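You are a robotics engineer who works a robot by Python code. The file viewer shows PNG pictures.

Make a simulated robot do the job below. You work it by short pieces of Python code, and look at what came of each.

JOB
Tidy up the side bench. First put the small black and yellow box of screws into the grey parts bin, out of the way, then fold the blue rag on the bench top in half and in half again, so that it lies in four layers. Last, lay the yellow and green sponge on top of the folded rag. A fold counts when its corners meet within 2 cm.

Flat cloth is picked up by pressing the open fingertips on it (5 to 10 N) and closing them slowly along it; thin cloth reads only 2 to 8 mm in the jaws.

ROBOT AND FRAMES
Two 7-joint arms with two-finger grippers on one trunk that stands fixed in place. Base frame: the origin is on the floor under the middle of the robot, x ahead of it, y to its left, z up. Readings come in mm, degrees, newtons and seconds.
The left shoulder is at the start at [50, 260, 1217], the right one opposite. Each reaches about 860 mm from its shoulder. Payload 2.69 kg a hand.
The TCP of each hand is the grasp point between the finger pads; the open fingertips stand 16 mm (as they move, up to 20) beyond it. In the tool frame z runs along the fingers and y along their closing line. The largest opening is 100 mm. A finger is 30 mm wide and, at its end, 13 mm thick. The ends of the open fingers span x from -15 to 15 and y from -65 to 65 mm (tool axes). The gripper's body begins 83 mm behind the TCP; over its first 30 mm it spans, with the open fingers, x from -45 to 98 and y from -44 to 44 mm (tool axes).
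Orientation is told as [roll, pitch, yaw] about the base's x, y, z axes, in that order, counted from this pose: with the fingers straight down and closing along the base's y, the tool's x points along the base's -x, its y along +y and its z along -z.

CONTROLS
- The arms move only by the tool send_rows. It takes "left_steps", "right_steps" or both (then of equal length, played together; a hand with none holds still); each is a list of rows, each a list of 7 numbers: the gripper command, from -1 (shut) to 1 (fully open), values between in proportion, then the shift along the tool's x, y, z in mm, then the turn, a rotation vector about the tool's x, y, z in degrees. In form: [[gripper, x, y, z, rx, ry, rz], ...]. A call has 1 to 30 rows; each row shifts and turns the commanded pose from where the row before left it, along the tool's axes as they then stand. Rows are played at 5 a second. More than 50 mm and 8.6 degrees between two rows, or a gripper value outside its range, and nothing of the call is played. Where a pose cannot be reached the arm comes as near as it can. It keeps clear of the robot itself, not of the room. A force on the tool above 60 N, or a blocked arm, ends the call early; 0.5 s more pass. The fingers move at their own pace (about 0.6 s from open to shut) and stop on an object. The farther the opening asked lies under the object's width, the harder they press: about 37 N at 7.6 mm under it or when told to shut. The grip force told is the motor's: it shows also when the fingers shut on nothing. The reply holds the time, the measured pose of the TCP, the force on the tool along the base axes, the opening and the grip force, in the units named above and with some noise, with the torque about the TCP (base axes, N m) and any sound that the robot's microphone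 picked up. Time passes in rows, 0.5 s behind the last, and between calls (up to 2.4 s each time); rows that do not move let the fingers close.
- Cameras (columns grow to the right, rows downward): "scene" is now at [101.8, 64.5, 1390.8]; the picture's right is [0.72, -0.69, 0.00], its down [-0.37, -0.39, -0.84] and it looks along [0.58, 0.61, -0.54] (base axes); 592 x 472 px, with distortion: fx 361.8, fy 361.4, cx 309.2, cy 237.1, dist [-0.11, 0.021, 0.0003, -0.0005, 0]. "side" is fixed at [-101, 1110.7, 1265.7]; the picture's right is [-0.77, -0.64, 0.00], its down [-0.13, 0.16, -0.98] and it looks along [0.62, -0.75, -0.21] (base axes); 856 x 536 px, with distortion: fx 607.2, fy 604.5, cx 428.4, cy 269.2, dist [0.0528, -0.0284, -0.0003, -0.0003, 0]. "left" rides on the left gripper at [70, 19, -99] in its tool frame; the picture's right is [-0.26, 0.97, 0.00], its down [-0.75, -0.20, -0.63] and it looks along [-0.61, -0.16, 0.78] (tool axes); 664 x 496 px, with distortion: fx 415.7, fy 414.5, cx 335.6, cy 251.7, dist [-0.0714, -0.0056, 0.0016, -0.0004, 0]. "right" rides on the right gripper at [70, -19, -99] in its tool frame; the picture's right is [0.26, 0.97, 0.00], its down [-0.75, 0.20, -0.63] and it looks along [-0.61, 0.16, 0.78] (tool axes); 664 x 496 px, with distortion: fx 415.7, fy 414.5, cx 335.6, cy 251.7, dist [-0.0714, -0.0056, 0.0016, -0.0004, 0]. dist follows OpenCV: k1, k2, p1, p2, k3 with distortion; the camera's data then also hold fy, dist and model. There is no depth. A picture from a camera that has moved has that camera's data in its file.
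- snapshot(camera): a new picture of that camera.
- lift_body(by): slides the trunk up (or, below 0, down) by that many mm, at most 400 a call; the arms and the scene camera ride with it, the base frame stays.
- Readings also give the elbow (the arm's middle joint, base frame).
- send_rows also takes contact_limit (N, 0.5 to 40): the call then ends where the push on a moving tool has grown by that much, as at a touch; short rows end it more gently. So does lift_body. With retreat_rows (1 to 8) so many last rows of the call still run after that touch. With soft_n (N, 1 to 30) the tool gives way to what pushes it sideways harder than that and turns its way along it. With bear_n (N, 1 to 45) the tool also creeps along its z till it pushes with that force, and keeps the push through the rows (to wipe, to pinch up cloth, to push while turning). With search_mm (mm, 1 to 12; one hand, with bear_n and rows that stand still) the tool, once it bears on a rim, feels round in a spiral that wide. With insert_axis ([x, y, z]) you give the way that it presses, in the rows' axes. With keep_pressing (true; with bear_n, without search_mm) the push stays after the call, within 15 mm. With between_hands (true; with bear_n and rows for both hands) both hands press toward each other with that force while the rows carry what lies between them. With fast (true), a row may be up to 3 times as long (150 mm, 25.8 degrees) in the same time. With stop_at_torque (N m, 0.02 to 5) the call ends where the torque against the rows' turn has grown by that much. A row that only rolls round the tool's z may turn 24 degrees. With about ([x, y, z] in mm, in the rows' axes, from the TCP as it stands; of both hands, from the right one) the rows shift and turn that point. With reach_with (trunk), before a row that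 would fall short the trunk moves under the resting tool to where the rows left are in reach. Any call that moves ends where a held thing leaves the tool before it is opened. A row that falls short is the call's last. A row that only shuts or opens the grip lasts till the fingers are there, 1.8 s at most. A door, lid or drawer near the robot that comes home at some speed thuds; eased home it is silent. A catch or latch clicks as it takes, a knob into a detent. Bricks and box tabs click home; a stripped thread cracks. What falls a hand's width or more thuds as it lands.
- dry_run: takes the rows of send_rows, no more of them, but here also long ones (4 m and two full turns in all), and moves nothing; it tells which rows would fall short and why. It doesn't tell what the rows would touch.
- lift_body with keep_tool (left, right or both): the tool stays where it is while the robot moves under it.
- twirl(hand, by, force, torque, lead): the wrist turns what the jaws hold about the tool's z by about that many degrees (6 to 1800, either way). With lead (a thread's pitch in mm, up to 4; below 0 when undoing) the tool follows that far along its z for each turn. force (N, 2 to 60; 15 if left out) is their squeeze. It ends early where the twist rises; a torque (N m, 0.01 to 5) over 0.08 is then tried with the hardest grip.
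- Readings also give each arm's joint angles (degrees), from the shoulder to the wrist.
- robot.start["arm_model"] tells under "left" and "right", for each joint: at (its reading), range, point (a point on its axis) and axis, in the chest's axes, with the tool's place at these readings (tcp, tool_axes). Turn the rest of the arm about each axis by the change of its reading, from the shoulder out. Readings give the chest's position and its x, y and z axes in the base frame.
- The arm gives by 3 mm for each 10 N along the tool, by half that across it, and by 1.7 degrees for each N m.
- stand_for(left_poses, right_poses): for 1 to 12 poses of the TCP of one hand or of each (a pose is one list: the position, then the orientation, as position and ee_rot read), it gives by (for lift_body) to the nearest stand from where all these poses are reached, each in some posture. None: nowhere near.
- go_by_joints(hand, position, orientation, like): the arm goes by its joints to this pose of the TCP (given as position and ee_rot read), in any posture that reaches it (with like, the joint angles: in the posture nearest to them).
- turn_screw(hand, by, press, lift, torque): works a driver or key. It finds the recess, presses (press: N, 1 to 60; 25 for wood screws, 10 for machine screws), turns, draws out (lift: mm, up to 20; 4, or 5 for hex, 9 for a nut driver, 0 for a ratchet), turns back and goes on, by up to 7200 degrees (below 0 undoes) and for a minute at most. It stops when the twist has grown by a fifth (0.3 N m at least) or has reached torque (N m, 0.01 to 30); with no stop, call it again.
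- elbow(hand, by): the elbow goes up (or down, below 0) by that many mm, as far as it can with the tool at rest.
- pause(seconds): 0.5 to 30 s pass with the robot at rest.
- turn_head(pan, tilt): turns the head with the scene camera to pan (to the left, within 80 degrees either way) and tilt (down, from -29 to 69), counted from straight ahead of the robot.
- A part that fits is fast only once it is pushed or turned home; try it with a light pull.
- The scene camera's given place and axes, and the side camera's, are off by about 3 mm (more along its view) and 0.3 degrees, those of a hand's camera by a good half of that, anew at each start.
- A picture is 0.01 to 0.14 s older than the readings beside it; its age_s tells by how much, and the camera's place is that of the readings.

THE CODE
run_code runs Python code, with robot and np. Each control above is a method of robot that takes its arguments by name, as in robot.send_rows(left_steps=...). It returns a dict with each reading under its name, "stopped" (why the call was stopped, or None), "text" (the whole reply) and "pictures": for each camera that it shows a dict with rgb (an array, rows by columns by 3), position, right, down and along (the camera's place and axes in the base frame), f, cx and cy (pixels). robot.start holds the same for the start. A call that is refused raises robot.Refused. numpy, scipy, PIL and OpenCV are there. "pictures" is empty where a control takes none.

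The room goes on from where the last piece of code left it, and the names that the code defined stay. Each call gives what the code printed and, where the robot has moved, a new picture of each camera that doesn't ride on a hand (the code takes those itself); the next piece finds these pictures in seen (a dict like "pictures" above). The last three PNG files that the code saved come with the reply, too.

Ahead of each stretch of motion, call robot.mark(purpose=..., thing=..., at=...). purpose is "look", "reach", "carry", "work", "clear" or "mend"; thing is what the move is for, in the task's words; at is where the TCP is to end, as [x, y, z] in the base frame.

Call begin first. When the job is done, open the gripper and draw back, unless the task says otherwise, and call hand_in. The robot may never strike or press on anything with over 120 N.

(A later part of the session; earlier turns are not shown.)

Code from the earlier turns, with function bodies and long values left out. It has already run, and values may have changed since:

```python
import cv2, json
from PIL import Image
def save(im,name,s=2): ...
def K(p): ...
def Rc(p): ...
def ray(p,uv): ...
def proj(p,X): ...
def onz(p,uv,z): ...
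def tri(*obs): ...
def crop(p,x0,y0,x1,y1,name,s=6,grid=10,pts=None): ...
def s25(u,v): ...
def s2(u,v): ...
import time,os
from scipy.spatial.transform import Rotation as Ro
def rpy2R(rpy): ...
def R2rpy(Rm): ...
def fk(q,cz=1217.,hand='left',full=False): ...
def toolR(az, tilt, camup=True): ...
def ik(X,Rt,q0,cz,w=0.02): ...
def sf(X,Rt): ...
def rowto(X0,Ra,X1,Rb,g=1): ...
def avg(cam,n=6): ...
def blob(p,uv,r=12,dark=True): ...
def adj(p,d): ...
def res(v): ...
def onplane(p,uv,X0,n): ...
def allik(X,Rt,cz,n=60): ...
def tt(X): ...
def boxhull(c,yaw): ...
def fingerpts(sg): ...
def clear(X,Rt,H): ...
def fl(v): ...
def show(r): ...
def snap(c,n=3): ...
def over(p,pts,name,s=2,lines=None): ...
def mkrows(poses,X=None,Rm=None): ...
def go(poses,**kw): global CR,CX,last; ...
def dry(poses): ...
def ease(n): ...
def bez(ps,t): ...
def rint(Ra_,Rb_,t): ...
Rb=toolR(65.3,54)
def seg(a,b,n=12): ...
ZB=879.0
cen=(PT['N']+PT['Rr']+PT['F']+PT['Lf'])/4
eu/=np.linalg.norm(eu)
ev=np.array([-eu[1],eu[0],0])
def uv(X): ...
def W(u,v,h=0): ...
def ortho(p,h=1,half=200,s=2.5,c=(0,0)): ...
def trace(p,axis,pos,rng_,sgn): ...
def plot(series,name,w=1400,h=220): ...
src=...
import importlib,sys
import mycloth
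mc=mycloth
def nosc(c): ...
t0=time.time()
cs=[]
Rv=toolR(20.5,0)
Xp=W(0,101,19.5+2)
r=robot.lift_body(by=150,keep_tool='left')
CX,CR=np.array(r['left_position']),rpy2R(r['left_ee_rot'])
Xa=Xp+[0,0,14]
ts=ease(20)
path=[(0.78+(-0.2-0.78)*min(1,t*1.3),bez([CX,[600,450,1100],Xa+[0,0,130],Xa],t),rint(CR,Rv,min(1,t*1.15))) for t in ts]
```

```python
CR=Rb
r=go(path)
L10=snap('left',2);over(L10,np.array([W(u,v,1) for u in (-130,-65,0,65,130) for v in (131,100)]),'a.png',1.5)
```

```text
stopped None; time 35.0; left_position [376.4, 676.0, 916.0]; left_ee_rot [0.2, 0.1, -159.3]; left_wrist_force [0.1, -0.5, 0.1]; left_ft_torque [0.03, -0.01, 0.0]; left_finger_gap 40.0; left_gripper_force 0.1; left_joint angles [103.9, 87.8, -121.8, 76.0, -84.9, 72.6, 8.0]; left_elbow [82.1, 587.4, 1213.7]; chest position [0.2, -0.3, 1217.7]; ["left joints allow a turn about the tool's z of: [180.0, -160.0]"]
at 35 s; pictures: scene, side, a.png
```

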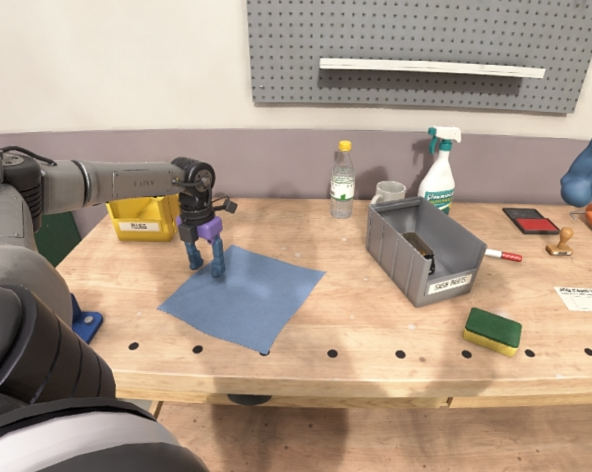

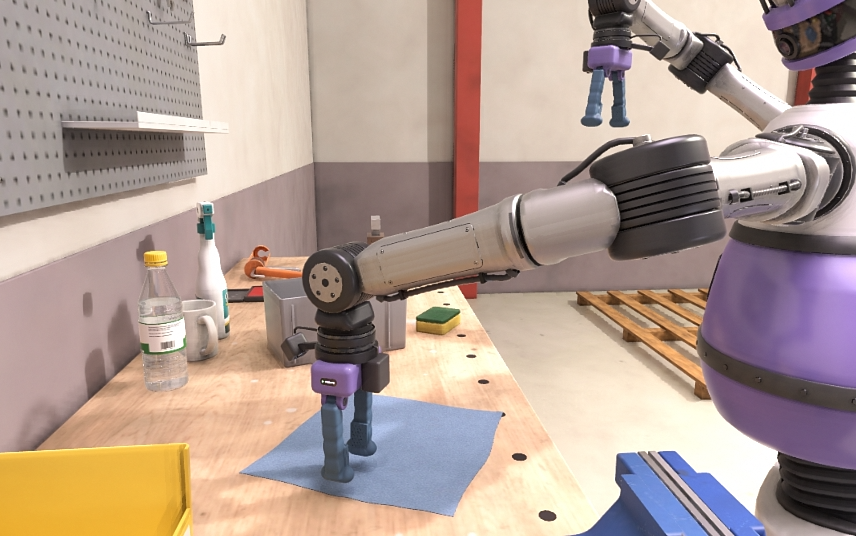

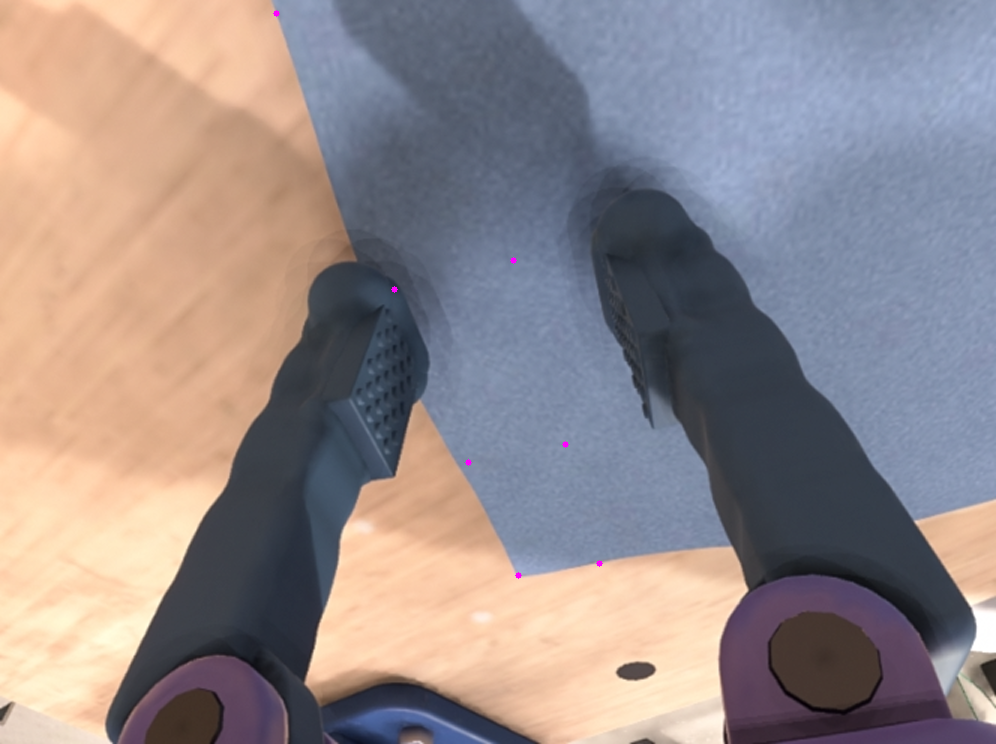

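```python
robot.mark(purpose='work',thing='blue rag (pinch the edge)',at=fl(W(0,81,19)))
r=go([(-0.2,CX+[0,0,-3*i],Rv) for i in range(1,9)],contact_limit=3)
CR=Rv
print(uv(r['left_position']))
```

```text
stopped stopped in row 7 (left hand): the force on the tool changed by as much as was asked; the commanded pose now lies on the row's line, as far along as the tool got; time 36.9; left_position [376.1, 675.2, 902.3]; left_ee_rot [0.2, 0.2, -159.2]; left_wrist_force [0.0, 0.3, 0.4]; left_ft_torque [0.03, 0.0, -0.01]; left_finger_gap 40.0; left_gripper_force 0.1; left_joint angles [101.6, 86.8, -122.6, 75.1, -83.6, 69.7, 7.6]; left_elbow [85.2, 588.4, 1213.8]; chest position [0.1, -0.6, 1217.6]; ["left joints allow a turn about the tool's z of: [180.0, -160.0]", "stopped in row 7 (left hand): the force on the tool changed by as much as was asked; the commanded pose now lies on the row's line, as far along as the tool got"]
[ 0.1 99.6 23.3]
at 37 s; pictures: scene, side
```

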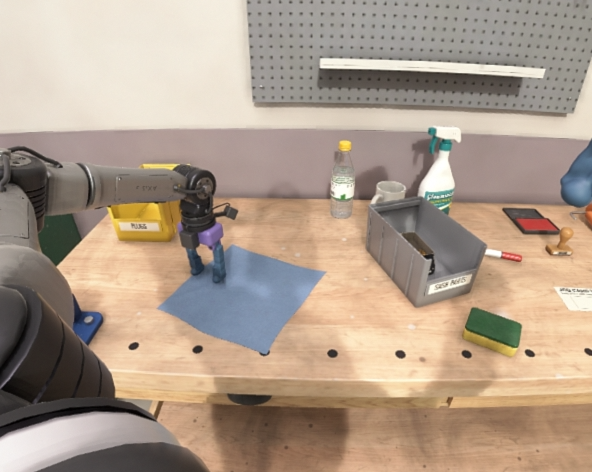

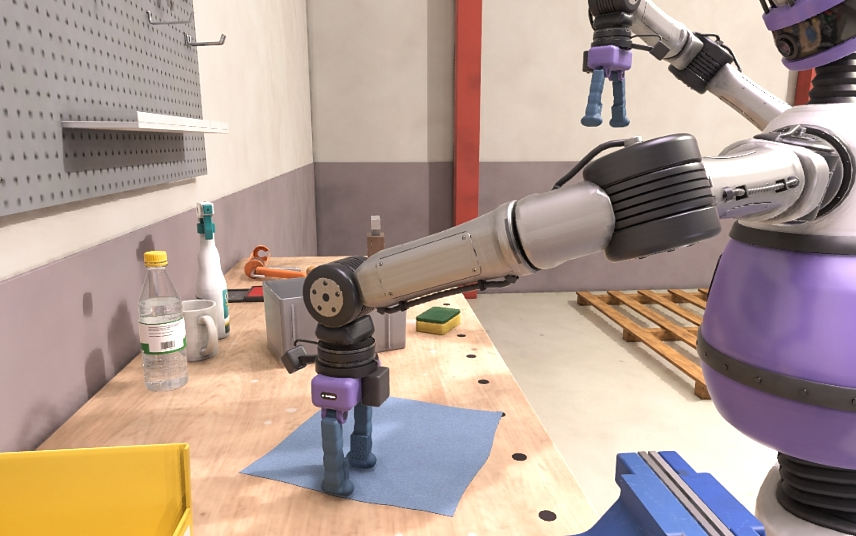

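```python
X0_=CX.copy()
rows=[(-0.2,X0_,Rv)]*5+[(-0.2-0.08*i,X0_-ev*2.0*i,Rv) for i in range(1,11)]+[(-1,X0_-ev*20,Rv)]*2
r=go(rows,bear_n=7)
print(uv(r['left_position']))
def views(tag='',sc=(140,200,350,370),sd=(220,330,530,530)):
    global Sn,Dn,Ln
    Sn,Dn,Ln=snap('scene',2),snap('side',2),snap('left',1)
    crop(Sn,*sc,'a.png',6);crop(Dn,*sd,'b.png',4,grid=20);save(Ln['rgb'],'c.png',1.6)
views()
```

```text
stopped None; time 40.5; left_position [383.3, 657.4, 898.3]; left_ee_rot [-0.3, -0.2, -159.4]; left_wrist_force [-1.3, 1.7, 7.4]; left_ft_torque [0.1, 0.01, -0.02]; left_finger_gap 1.8; left_gripper_force 21.1; left_joint angles [100.6, 85.7, -122.3, 77.4, -84.4, 69.2, 11.1]; left_elbow [93.2, 587.0, 1215.3]; chest position [-1.6, 0.0, 1217.4]; ["left joints allow a turn about the tool's z of: [180.0, -160.0]"]
[ 0.6 80.4 19.3]
at 41 s; pictures: scene, side, a.png, b.png, c.png
```

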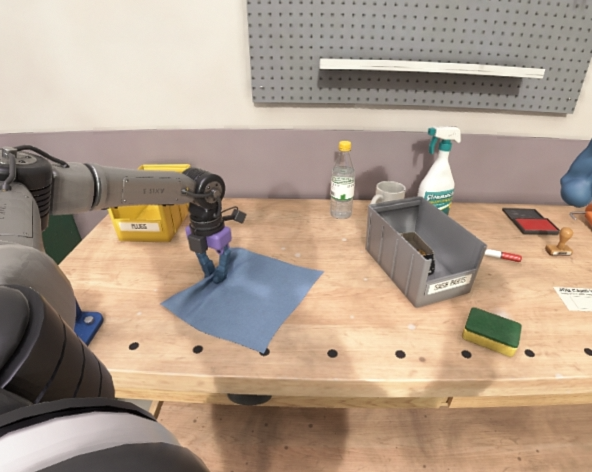

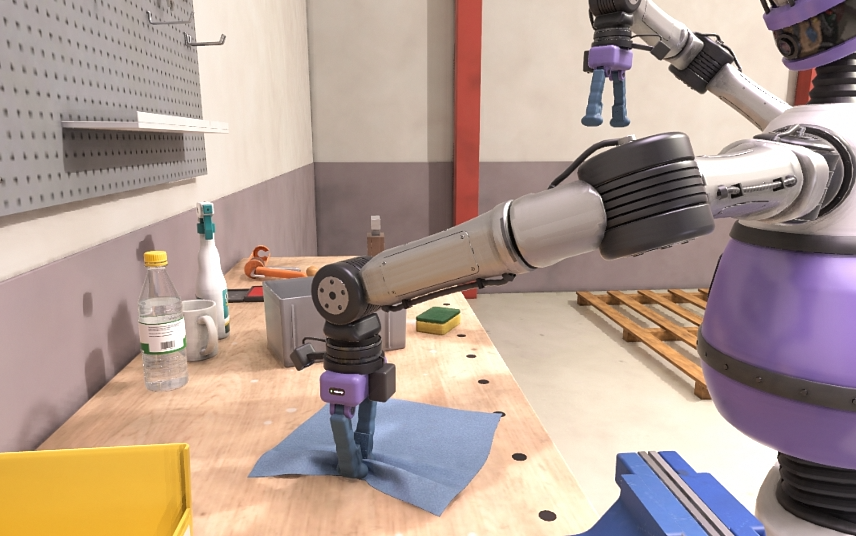

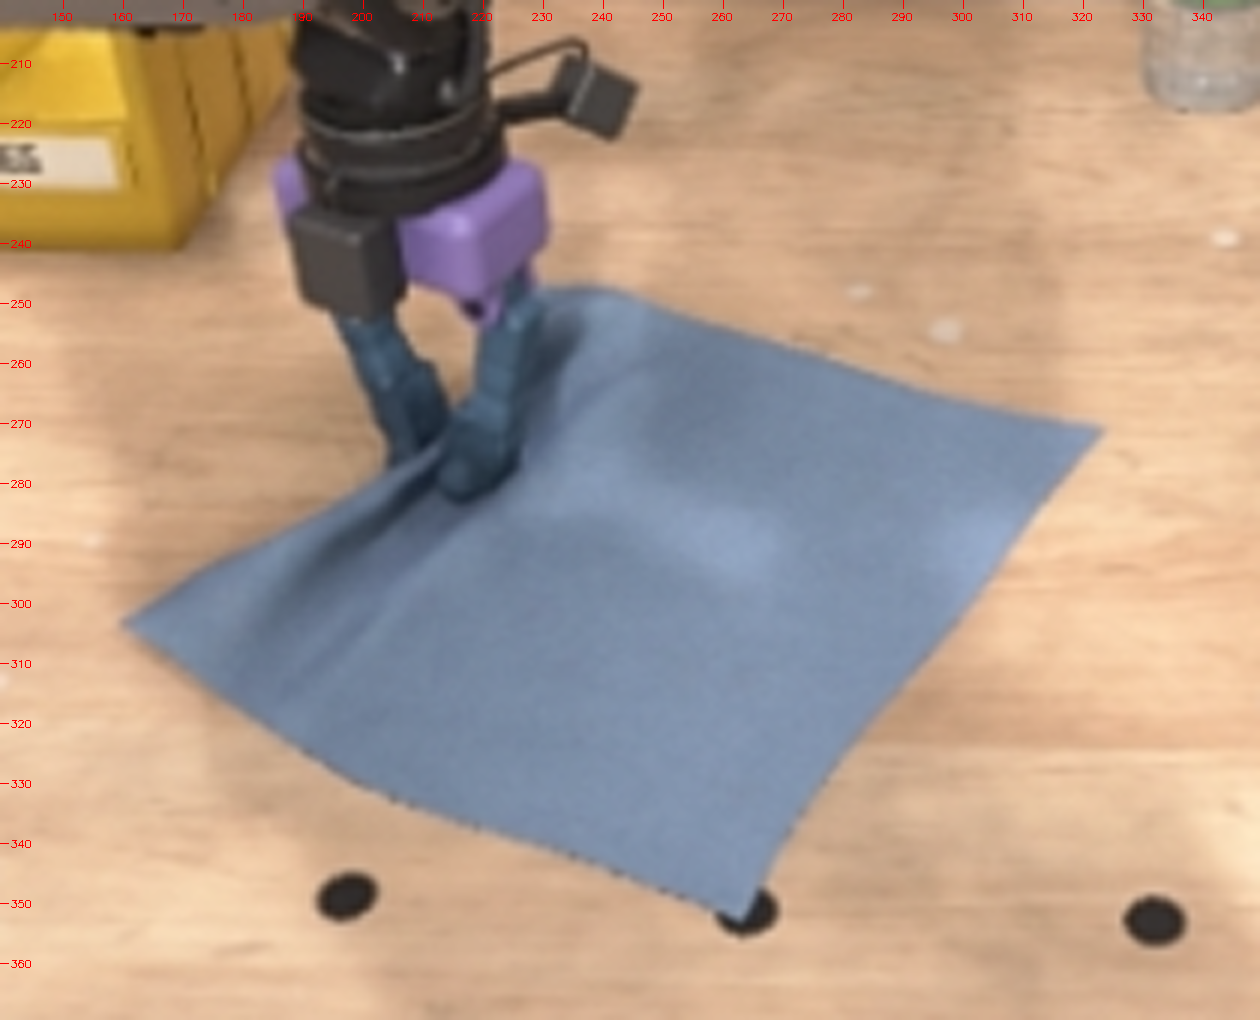

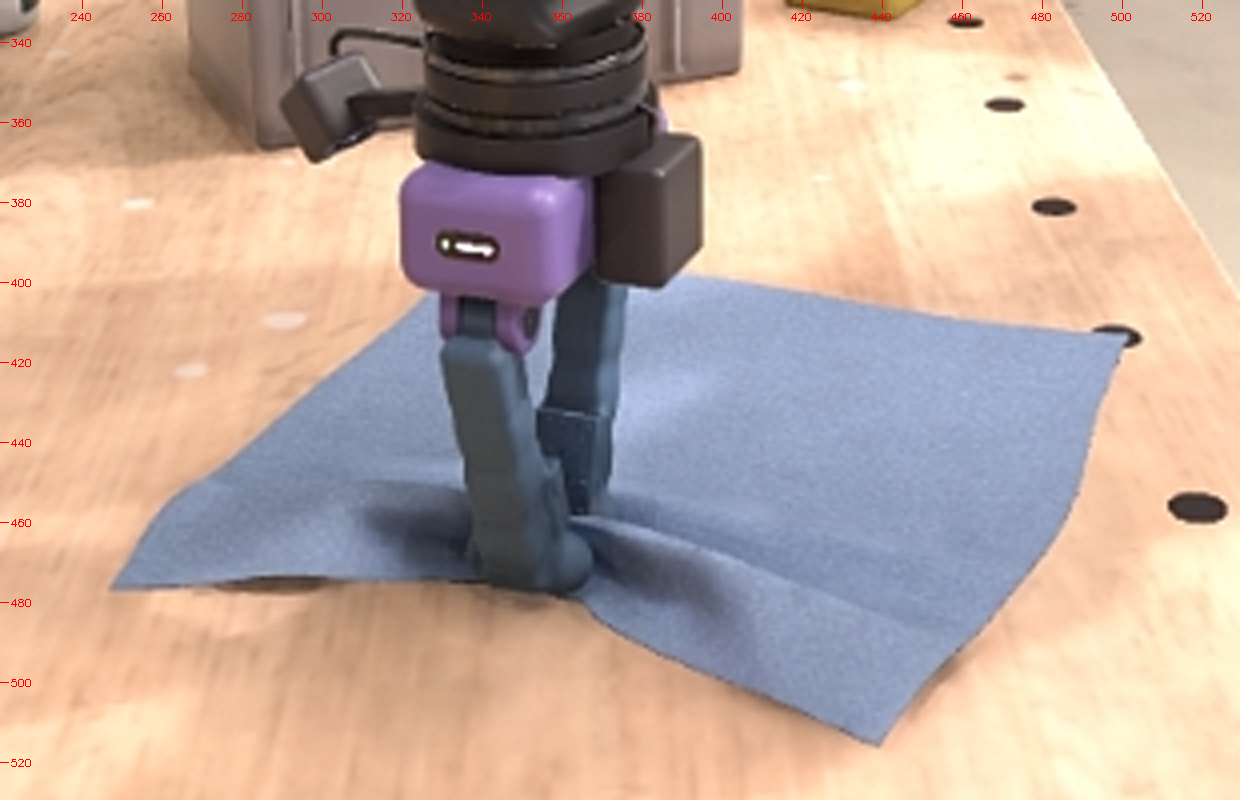

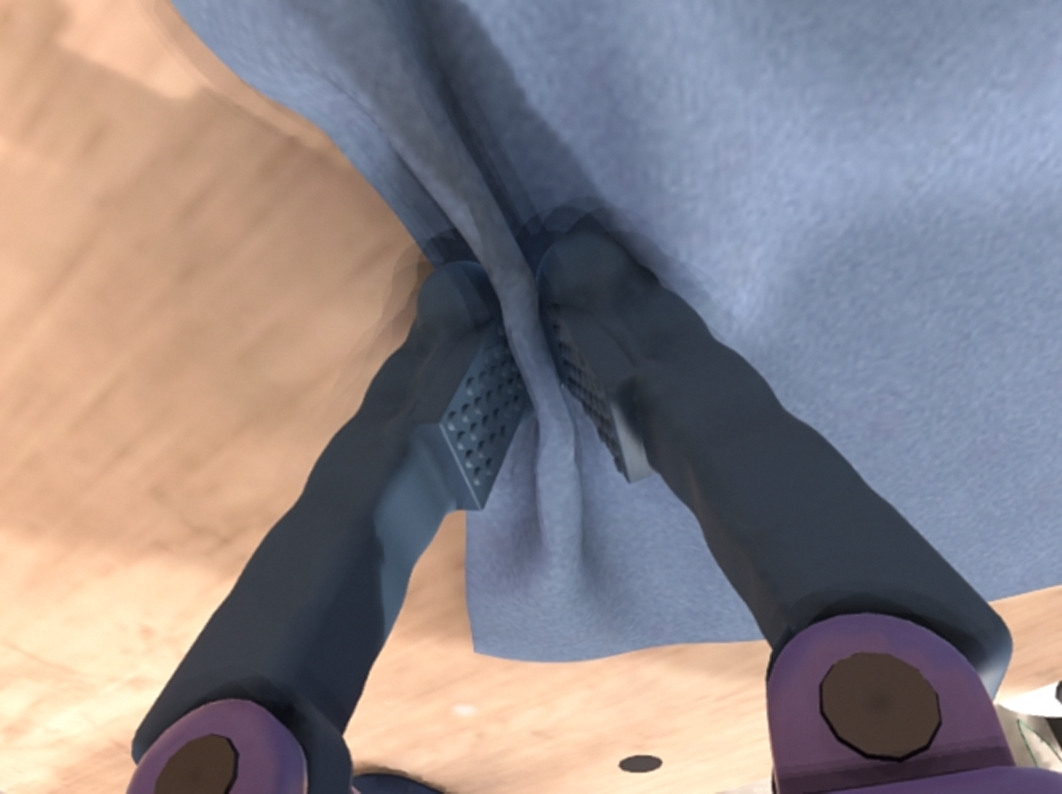

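```python
S11,D11,L11=Sn,Dn,Ln
Image.fromarray(np.hstack([ortho(Sn,s=2),ortho(Dn,s=2)])).save('a.png')
for nm,o in [('Lf',((Sn,(159.5,303.3)),(Dn,(439,516)),(Ln,(296.5,407)))),('N',((Sn,(263.3,353)),(Dn,(501.5,413)))),]:
    X,e=tri(*o);print(nm,uv(X),e)
print('F',uv(onz(Dn,(247,476.5),880)),'Rr',uv(onz(Sn,(324,271),880)))
```

```text
Lf [-118.8  135.4    0.6] [0.8, 0.7, 0.9]
N [-129.3 -124.7    0.9] [0.2, 0.2]
F [115.  134.4   1. ] Rr [ 132.  -125.2    1. ]
at 41 s; pictures: a.png
```

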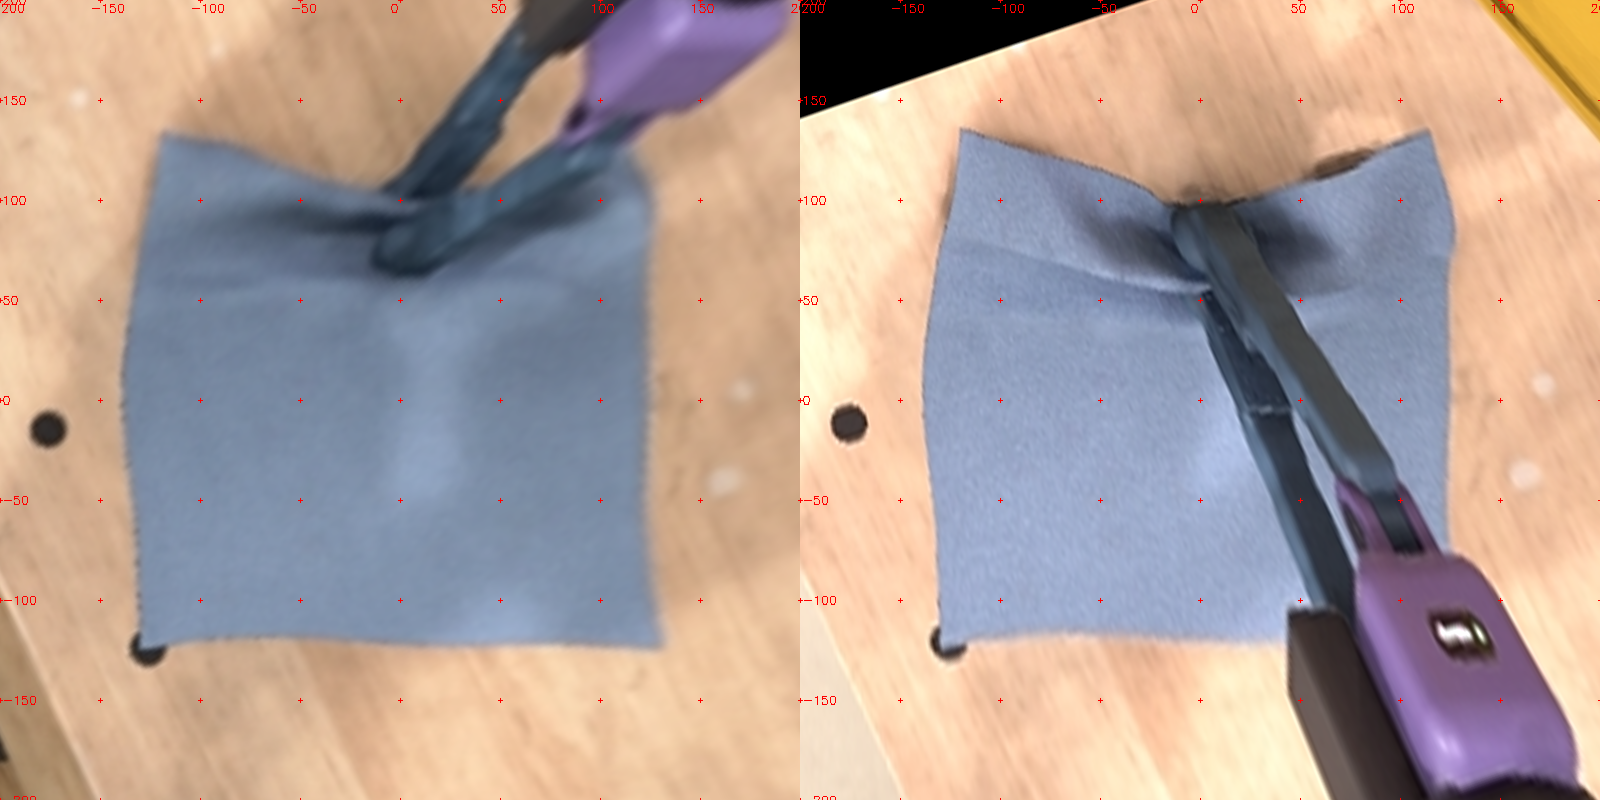

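```python
src2=r'''
from mycloth import *
class Cloth2(Cloth):
    def __init__(s,n=23,ell=18,shear=.3,mu=.6,muc=.5,sc=True):
        super().__init__(n,ell,shear,True,mu,muc);s.k=s.k/6e5*9e5;s.dt=4e-4;s.th=2.5;s.sc=sc;s.C=None
        T=s.T;M=sp.csr_matrix((np.ones(T.size),(np.repeat(np.arange(len(T)),3),T.ravel())));A=(M@M.T).tolil()
        w=max(len(r) for r in A.rows);s.nb=np.array([list(r)+[r[0]]*(w-len(r)) for r in A.rows]);s.Sg=np.zeros((n*n,len(T)),np.int8);s.prev=None
        cen=s.rest[T].mean(1);s.far=np.linalg.norm(s.rest[:,None]-cen[None],axis=2)>1.5*s.a
        s.Q=s.Q*(1/CAL)
    def broad(s):
        s.C=None
        if not s.sc: return
        x=s.x;P=x[s.T];c=P.mean(1);pr=cKDTree(x).sparse_distance_matrix(cKDTree(c),s.a*.95,output_type='ndarray')
        i,t=pr['i'],pr['j'];m=s.far[i,t];i,t=i[m],t[m]
        if len(i):
            A=P[t];e1=A[:,1]-A[:,0];e2=A[:,2]-A[:,0];d=x[i]-A[:,0];nr=np.cross(e1,e2);ar=(nr*nr).sum(1)+1e-9
            b1=(np.cross(d,e2)*nr).sum(1)/ar;b2=(np.cross(e1,d)*nr).sum(1)/ar;nr/=np.sqrt(ar)[:,None];h=(d*nr).sum(1)
            m=(b1>-.05)&(b2>-.05)&(b1+b2<1.05)&(abs(h)<s.th+4)
            i,t,b1,b2,nr,h=i[m],t[m],b1[m],b2[m],nr[m],h[m]
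        k=len(i)
        if k: pv=s.Sg[i[:,None],s.nb[t]].sum(1);sg=np.where((pv!=0)&(abs(h)<2.5),np.sign(pv),np.sign(h))
        if s.prev is not None: s.Sg[s.prev]=0
        s.prev=None
        if not k: return
        s.Sg[i,t]=sg;s.prev=(i,t);s.N=nr*sg[:,None]
        s.C=sp.csr_matrix((np.c_[np.ones(k),b1+b2-1,-b1,-b2].ravel(),np.c_[i,s.T[t]].ravel(),np.arange(0,4*k+1,4)),shape=(k,s.n**2));s.CT=s.C.T.tocsr()
    def step(s,tgt=None,extra=None):
        if s.it%12==0: s.broad()
        s.it+=1;x,v,dt=s.x,s.v,s.dt
        d=s.D@x;l=np.sqrt(np.einsum('ij,ij->i',d,d))
        f=-(s.DT@(d*(s.k*(1-s.l0/l))[:,None]+(s.D@v)*12))-s.Q@x
        if s.C is not None:
            r=s.C@x;rv=s.C@v;vn=(rv*s.N).sum(1);pen=s.th-(r*s.N).sum(1);fn=np.maximum(0,8e4*pen-60*vn)*(pen>0)
            vt=rv-vn[:,None]*s.N;sp_=np.sqrt((vt*vt).sum(1))+1e-6
            f+=s.CT@(s.N*fn[:,None]-vt*np.minimum(s.muc*fn/sp_,400)[:,None])
        if tgt is not None: f+=s.att.T@(5e5*(tgt-s.att@x)-60*(s.att@v))
        if extra is not None: f+=extra
        v+=dt*(f*s.im-3*v);v[:,2]-=9810*dt
        dn=np.maximum(0,-(x[:,2]/dt+v[:,2]));v[:,2]+=dn
        sp_=np.hypot(v[:,0],v[:,1])+1e-9;v[:,:2]*=np.maximum(0,1-s.mu*dn/sp_)[:,None]
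        x+=dt*v
    def pinch2(s,pa,pb,close=12,bias=.5,layers=(lambda p:p,)):
        # pa,pb: material points under the tips; bias: share of the way that pa travels
        pa,pb=np.array(pa,float),np.array(pb,float);y=pb-pa;gap=np.linalg.norm(y);y/=gap;t=np.array([-y[1],y[0]]);c=(pa+pb)/2
        pts=[p+w*t for p in(pa,pb) for w in(-8,8)]
        s.att=np.vstack([s.bary([f(p) for p in pts]) for f in layers]);x0=s.att@s.x
        yw=x0[2]-x0[0];yw[2]=0;yw/=np.linalg.norm(yw)
        x1=x0+np.tile([bias,bias,bias-1,bias-1],len(layers))[:,None]*yw*(gap-close)
        ex=np.zeros_like(s.x);ex[:,2]=s.bary([f(c) for f in layers]).sum(0)*4e5
        s.run(.15,lambda t:x0+(x1-x0)*t*.2,ex);s.run(.6,lambda t:x0+(x1-x0)*(.2+.8*t));s.run(.15,lambda t:x1)
        s.g0=x1.mean(0);s.g0[2]=0
        pts=[c+sg*y*gap*q+w*t for sg in(-1,1) for w in(-8,8) for q in(.33,.15)]
        s.att=np.vstack([s.bary([f(p) for p in pts]) for f in layers]);s.loc=s.att@s.x-s.g0;s.snap()
CAL=1.
c_=Cloth2(23,10);k_=1/200.;z_=.5*k_*c_.rest[:,0]**2;CAL=float(z_@(c_.Q@z_))/(9810*1000*k_**2*21*22)
'''
open('mycloth2.py','w').write(src2)
import mycloth2;importlib.reload(mycloth2);m2=mycloth2;print(m2.CAL)
t0=time.time();cs=[]
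for ell,sh in [(10,.3),(15,.3),(21,.3),(15,.03),(21,.03)]:
    c=m2.Cloth2(23,ell,sh);c.pinch2((0,68),(0,124),14,.13);cs.append(c)
    side=c.x.reshape(23,23,3)[[0,-1]][:,:,2].max(1)
    print(ell,sh,c.corners().round(0).tolist(),side,round(time.time()-t0))
Image.fromarray(np.hstack([mc.draw(c.T,c.x,320,113,28) for c in cs])).save('a.png')
```

```text
1.0000000000026281
10 0.3 [[-131.0, -131.0, 0.0], [-123.0, 131.0, 0.0], [131.0, -131.0, 0.0], [123.0, 131.0, 0.0]] [1.2 1.3] 2
15 0.3 [[-131.0, -131.0, 0.0], [-123.0, 132.0, 0.0], [131.0, -131.0, 0.0], [123.0, 132.0, 0.0]] [0.2 0.2] 4
21 0.3 [[-131.0, -131.0, 0.0], [-123.0, 132.0, 0.0], [131.0, -131.0, 0.0], [123.0, 132.0, 0.0]] [0.3 0.3] 5
15 0.03 [[-131.0, -131.0, 0.0], [-121.0, 131.0, 0.0], [131.0, -131.0, 0.0], [121.0, 131.0, 0.0]] [0. 0.] 7
21 0.03 [[-131.0, -131.0, 0.0], [-120.0, 131.0, 0.0], [131.0, -131.0, 0.0], [120.0, 131.0, 0.0]] [0. 0.] 9
at 41 s; pictures: a.png
```

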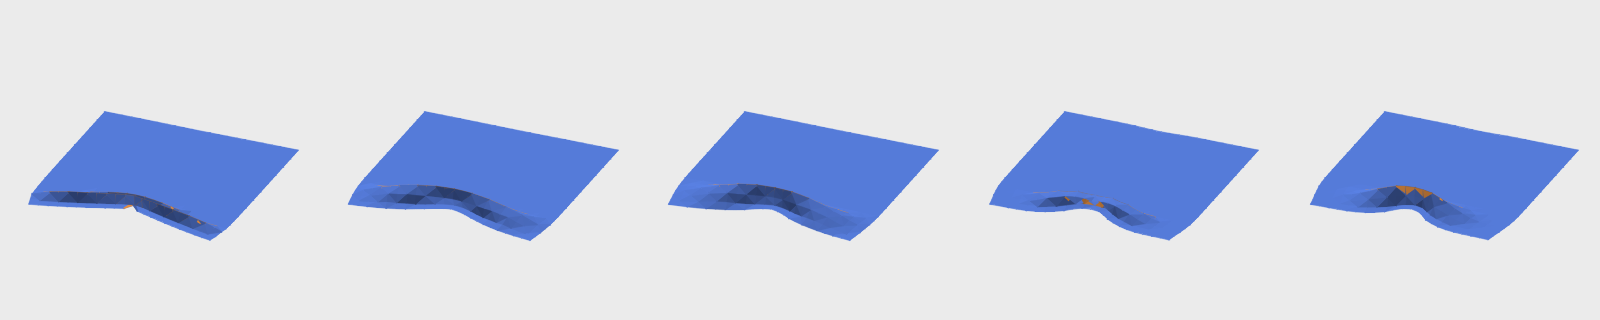

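```python
import copy
def draw_sheet(cs,name,size=190,az=20,el=35):
    rows=[np.hstack([mc.draw(c.T,f,size,az,el) for f in c.frames[1:]]+[mc.draw(c.T,c.frames[-1],size,-90,89)]) for c in cs]
    w=max(r.shape[1] for r in rows);Image.fromarray(np.vstack([np.pad(r,((0,0),(0,w-r.shape[1]),(0,0))) for r in rows])).save(name)
base={}
for ell,sh in [(10,.1),(15,.1),(21,.1)]:
    c=m2.Cloth2(23,ell,sh);c.pinch2((0,68),(0,124),14,.13);base[ell]=c
t0=time.time();cs=[]
for ell in base:
  for Hh in (50,95):
    c=copy.deepcopy(base[ell]);c.carry(mc.arc(c.g0,(0,-88,0),Hh,55,(1,0,0),12),2.5,5);c.run(.7);c.snap();cs.append(c)
    print(ell,Hh,c.corners().round(0).tolist(),round(time.time()-t0))
draw_sheet(cs,'a.png')
```

```text
10 50 [[-131.0, -132.0, 0.0], [-45.0, 21.0, 1.0], [131.0, -132.0, 0.0], [44.0, 15.0, 1.0]] 10
10 95 [[-132.0, -125.0, 0.0], [-4.0, 9.0, 0.0], [132.0, -125.0, 0.0], [1.0, 7.0, 0.0]] 19
15 50 [[-131.0, -131.0, 0.0], [-35.0, 18.0, 0.0], [131.0, -131.0, 0.0], [36.0, 19.0, 0.0]] 28
15 95 [[-131.0, -130.0, 0.0], [2.0, -35.0, 22.0], [131.0, -130.0, 0.0], [-1.0, -35.0, 23.0]] 38
21 50 [[-131.0, -131.0, 0.0], [-131.0, -84.0, 5.0], [131.0, -131.0, 0.0], [131.0, -84.0, 5.0]] 45
21 95 [[-131.0, -130.0, 0.0], [-78.0, 3.0, 0.0], [131.0, -130.0, 0.0], [78.0, 2.0, 0.0]] 51
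at 41 s; pictures: a.png
```

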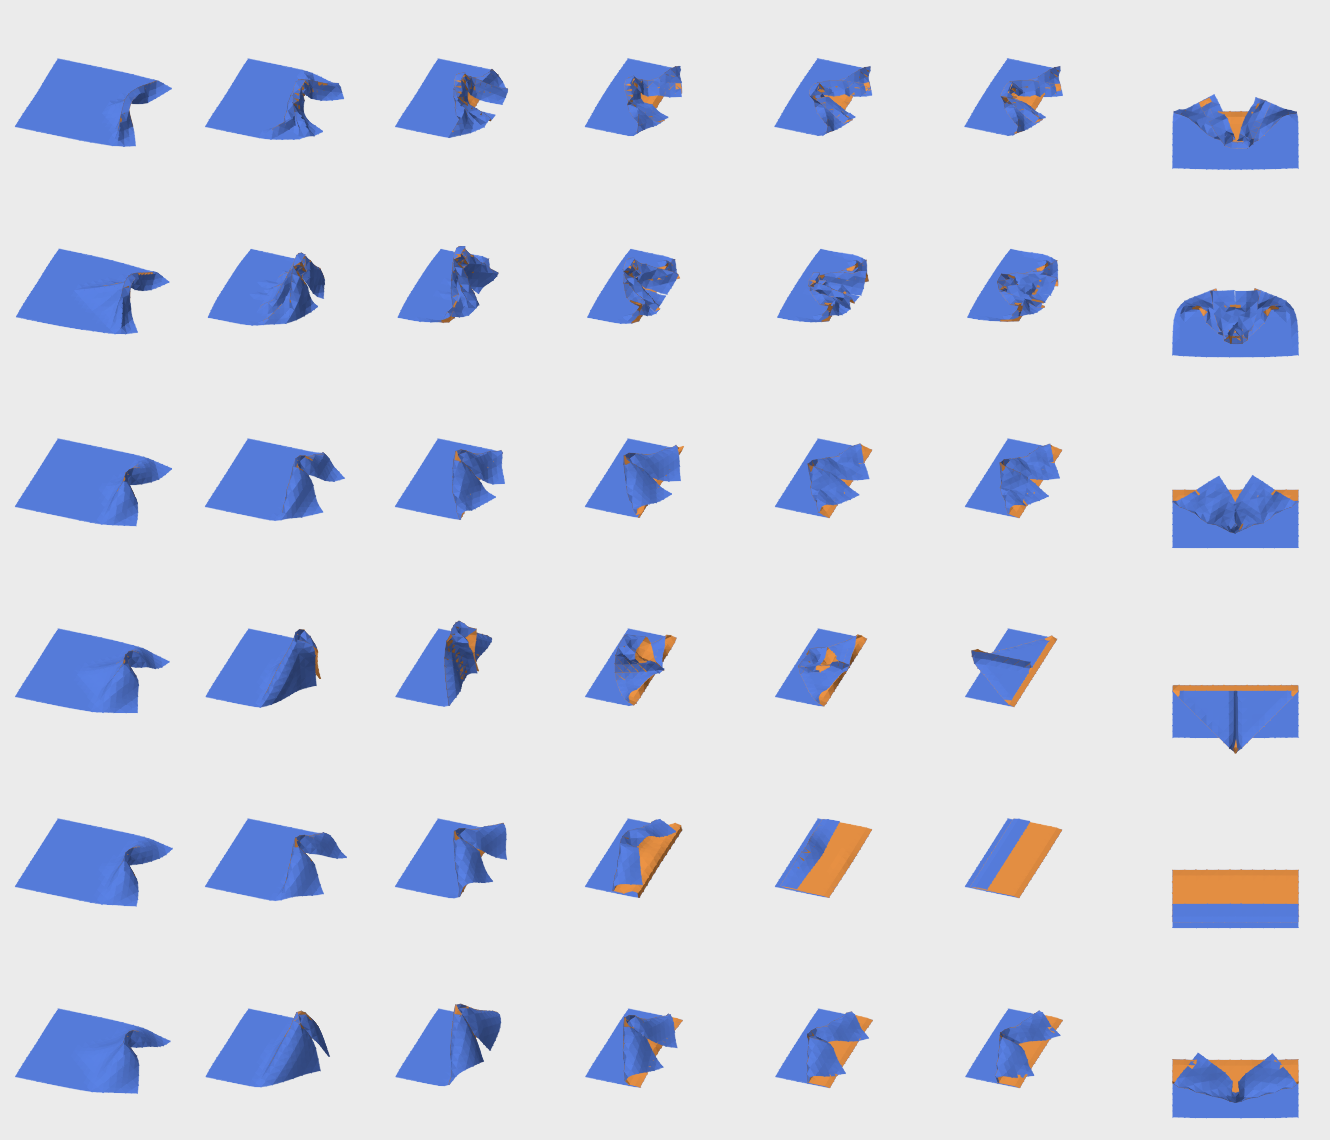

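```python
def Rtilt(b): return Ro.from_rotvec(eu*np.radians(b)).as_matrix()@Rv   # fingers point to +v
print(Rtilt(30)[:,2]@ev)
def tip2tcp(u,v,h,Rt): return W(u,v,h)-Rt[:,2]*16
CR=Rv
robot.mark(purpose='work',thing='blue rag (first fold)',at=fl(tip2tcp(0,-90,15,Rtilt(55))))
v0=80.4
path=[]
for t in ease(7):
    Rt=Rtilt(14*t);p=bez([[v0,3],[v0-3,32],[v0-28,45]],t);path.append((-1,tip2tcp(0,p[0],p[1],Rt),Rt))
r=go(path);views()
```

```text
0.5
stopped None; time 42.8; left_position [394.7, 627.2, 937.8]; left_ee_rot [-14.2, -0.3, -159.4]; left_wrist_force [-1.9, -0.4, 0.4]; left_ft_torque [0.03, -0.02, 0.0]; left_finger_gap 1.6; left_gripper_force 20.4; left_joint angles [103.8, 83.8, -119.2, 89.2, -101.0, 81.1, 28.0]; left_elbow [103.6, 587.2, 1219.2]; chest position [0.2, -0.1, 1217.8]; ["left joints allow a turn about the tool's z of: [200.0, -140.0]"]
at 43 s; pictures: scene, side, a.png, b.png, c.png
```

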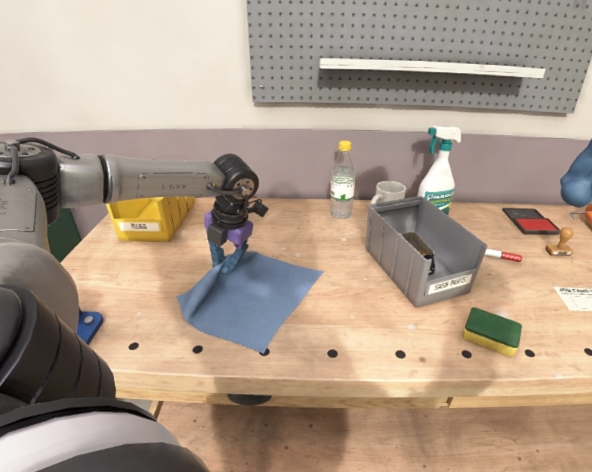

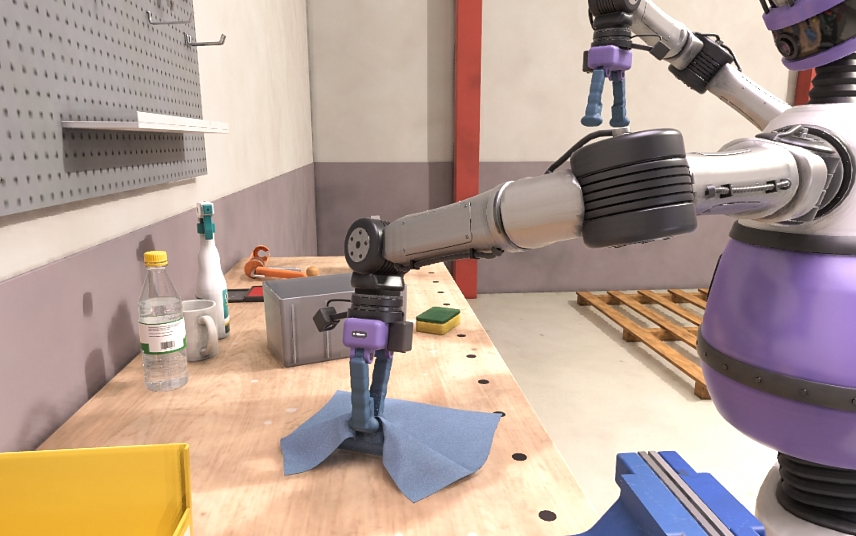

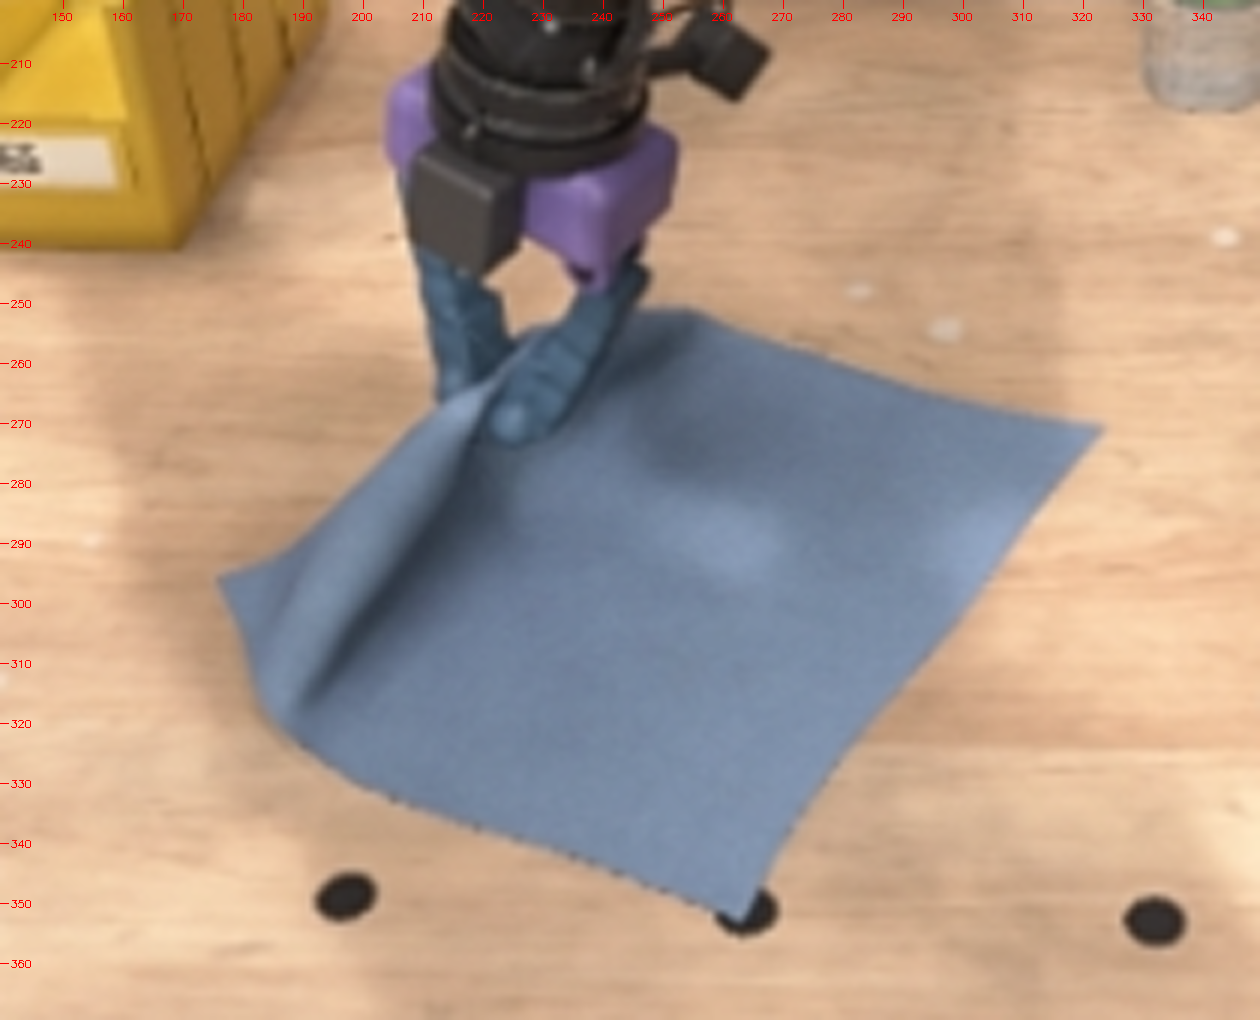

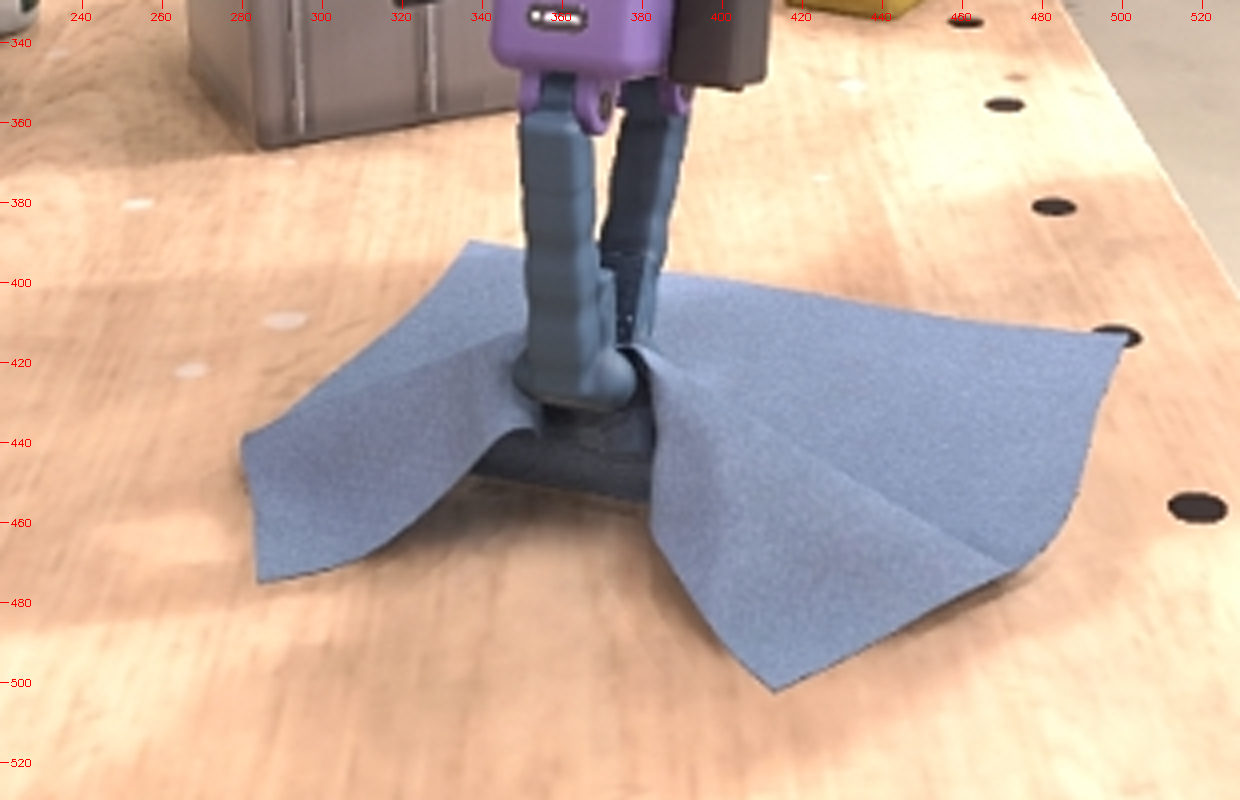

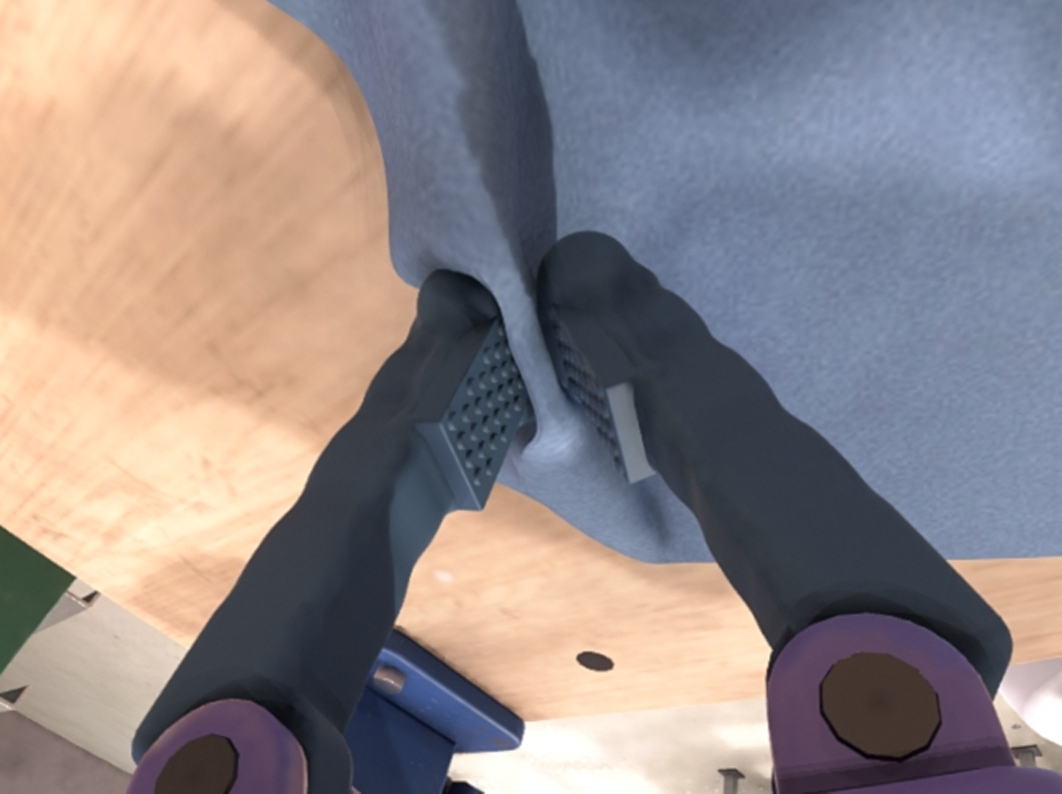

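```python
S12,D12,L12=Sn,Dn,Ln
for nm,o in [('Lf',((Sn,(175.5,296)),(Dn,(413,502.3))))]:
    X,e=tri(*o);print(nm,uv(X),e)
print('F',uv(onz(Dn,(284,475),880)))
def toW(x): return np.array([cen[0],cen[1],ZB+1])+x[:,:1]*eu+x[:,1:2]*ev+x[:,2:3]*np.array([0,0,1.])
def simview(c,p,box,s=2,x=None):
    x=c.x if x is None else x
    x0,y0,x1,y1=box;X=toW(x);q=(proj(p,X)-[x0,y0]+.5)*s
    im=np.full(((y1-y0)*s,(x1-x0)*s,3),235,np.uint8);A=X[c.T];nr=np.cross(A[:,1]-A[:,0],A[:,2]-A[:,0]);nr/=np.linalg.norm(nr,axis=1)[:,None]
    m=A.mean(1);w=p['position']-m
    for t in np.argsort(-np.linalg.norm(w,axis=1)+3*m[:,2]):
        sh=.4+.6*abs(nr[t]@np.array([.3,-.3,.9]));col=np.array((90,130,230) if nr[t]@w[t]>0 else (240,150,70))*sh
        cv2.fillConvexPoly(im,(q[c.T[t]]*16).astype(np.int32),col.tolist(),cv2.LINE_AA,4)
    return im
def realview(p,box,s=2): x0,y0,x1,y1=box;return cv2.resize(p['rgb'][y0:y1,x0:x1],None,fx=s,fy=s,interpolation=cv2.INTER_CUBIC)
def pathfn(pts,b0,b1):
    def f(t):
        t=t*t*(3-2*t);p=bez(pts,t);return np.array([0,p[0],p[1]]),Ro.from_rotvec([np.radians(b0+(b1-b0)*t),0,0]).as_matrix()
    return f
t0=time.time();st1={}
for ell,sh in [(12,.1),(16,.1),(21,.1),(12,.02),(16,.02),(21,.02),(27,.02)]:
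    c=m2.Cloth2(23,ell,sh);c.x[:,1]+=5.5;c.pinch2((0,68),(0,124),14,0.0)
    c.carry(pathfn([[c.g0[1],0],[v0-3,30],[v0-28,43]],0,14),1.2,1);c.run(.2,lambda t,g=c.att@c.x:g);st1[ell,sh]=c
    print(ell,sh,c.corners()[[1,3]].round(0).tolist(),round(time.time()-t0))
bx=(265,385,515,510)
ims=[realview(Dn,bx,2)]+[simview(c,Dn,bx,2) for c in st1.values()]
Image.fromarray(np.vstack([np.hstack(ims[i:i+2]) for i in range(0,8,2)])).save('a.png')
```

```text
Lf [-85.4 120.5   0.2] [0.3, 0.3]
F [ 76.  118.3   1. ]
12 0.1 [[-79.0, 124.0, 0.0], [79.0, 124.0, 0.0]] 6
16 0.1 [[-83.0, 126.0, 0.0], [83.0, 126.0, 0.0]] 12
21 0.1 [[-88.0, 128.0, 0.0], [88.0, 128.0, 0.0]] 17
12 0.02 [[-88.0, 127.0, 0.0], [88.0, 127.0, 0.0]] 23
16 0.02 [[-85.0, 126.0, 0.0], [85.0, 126.0, 0.0]] 27
21 0.02 [[-89.0, 128.0, 0.0], [89.0, 128.0, 0.0]] 31
27 0.02 [[-91.0, 128.0, 0.0], [91.0, 128.0, 0.0]] 34
at 43 s; pictures: a.png
```

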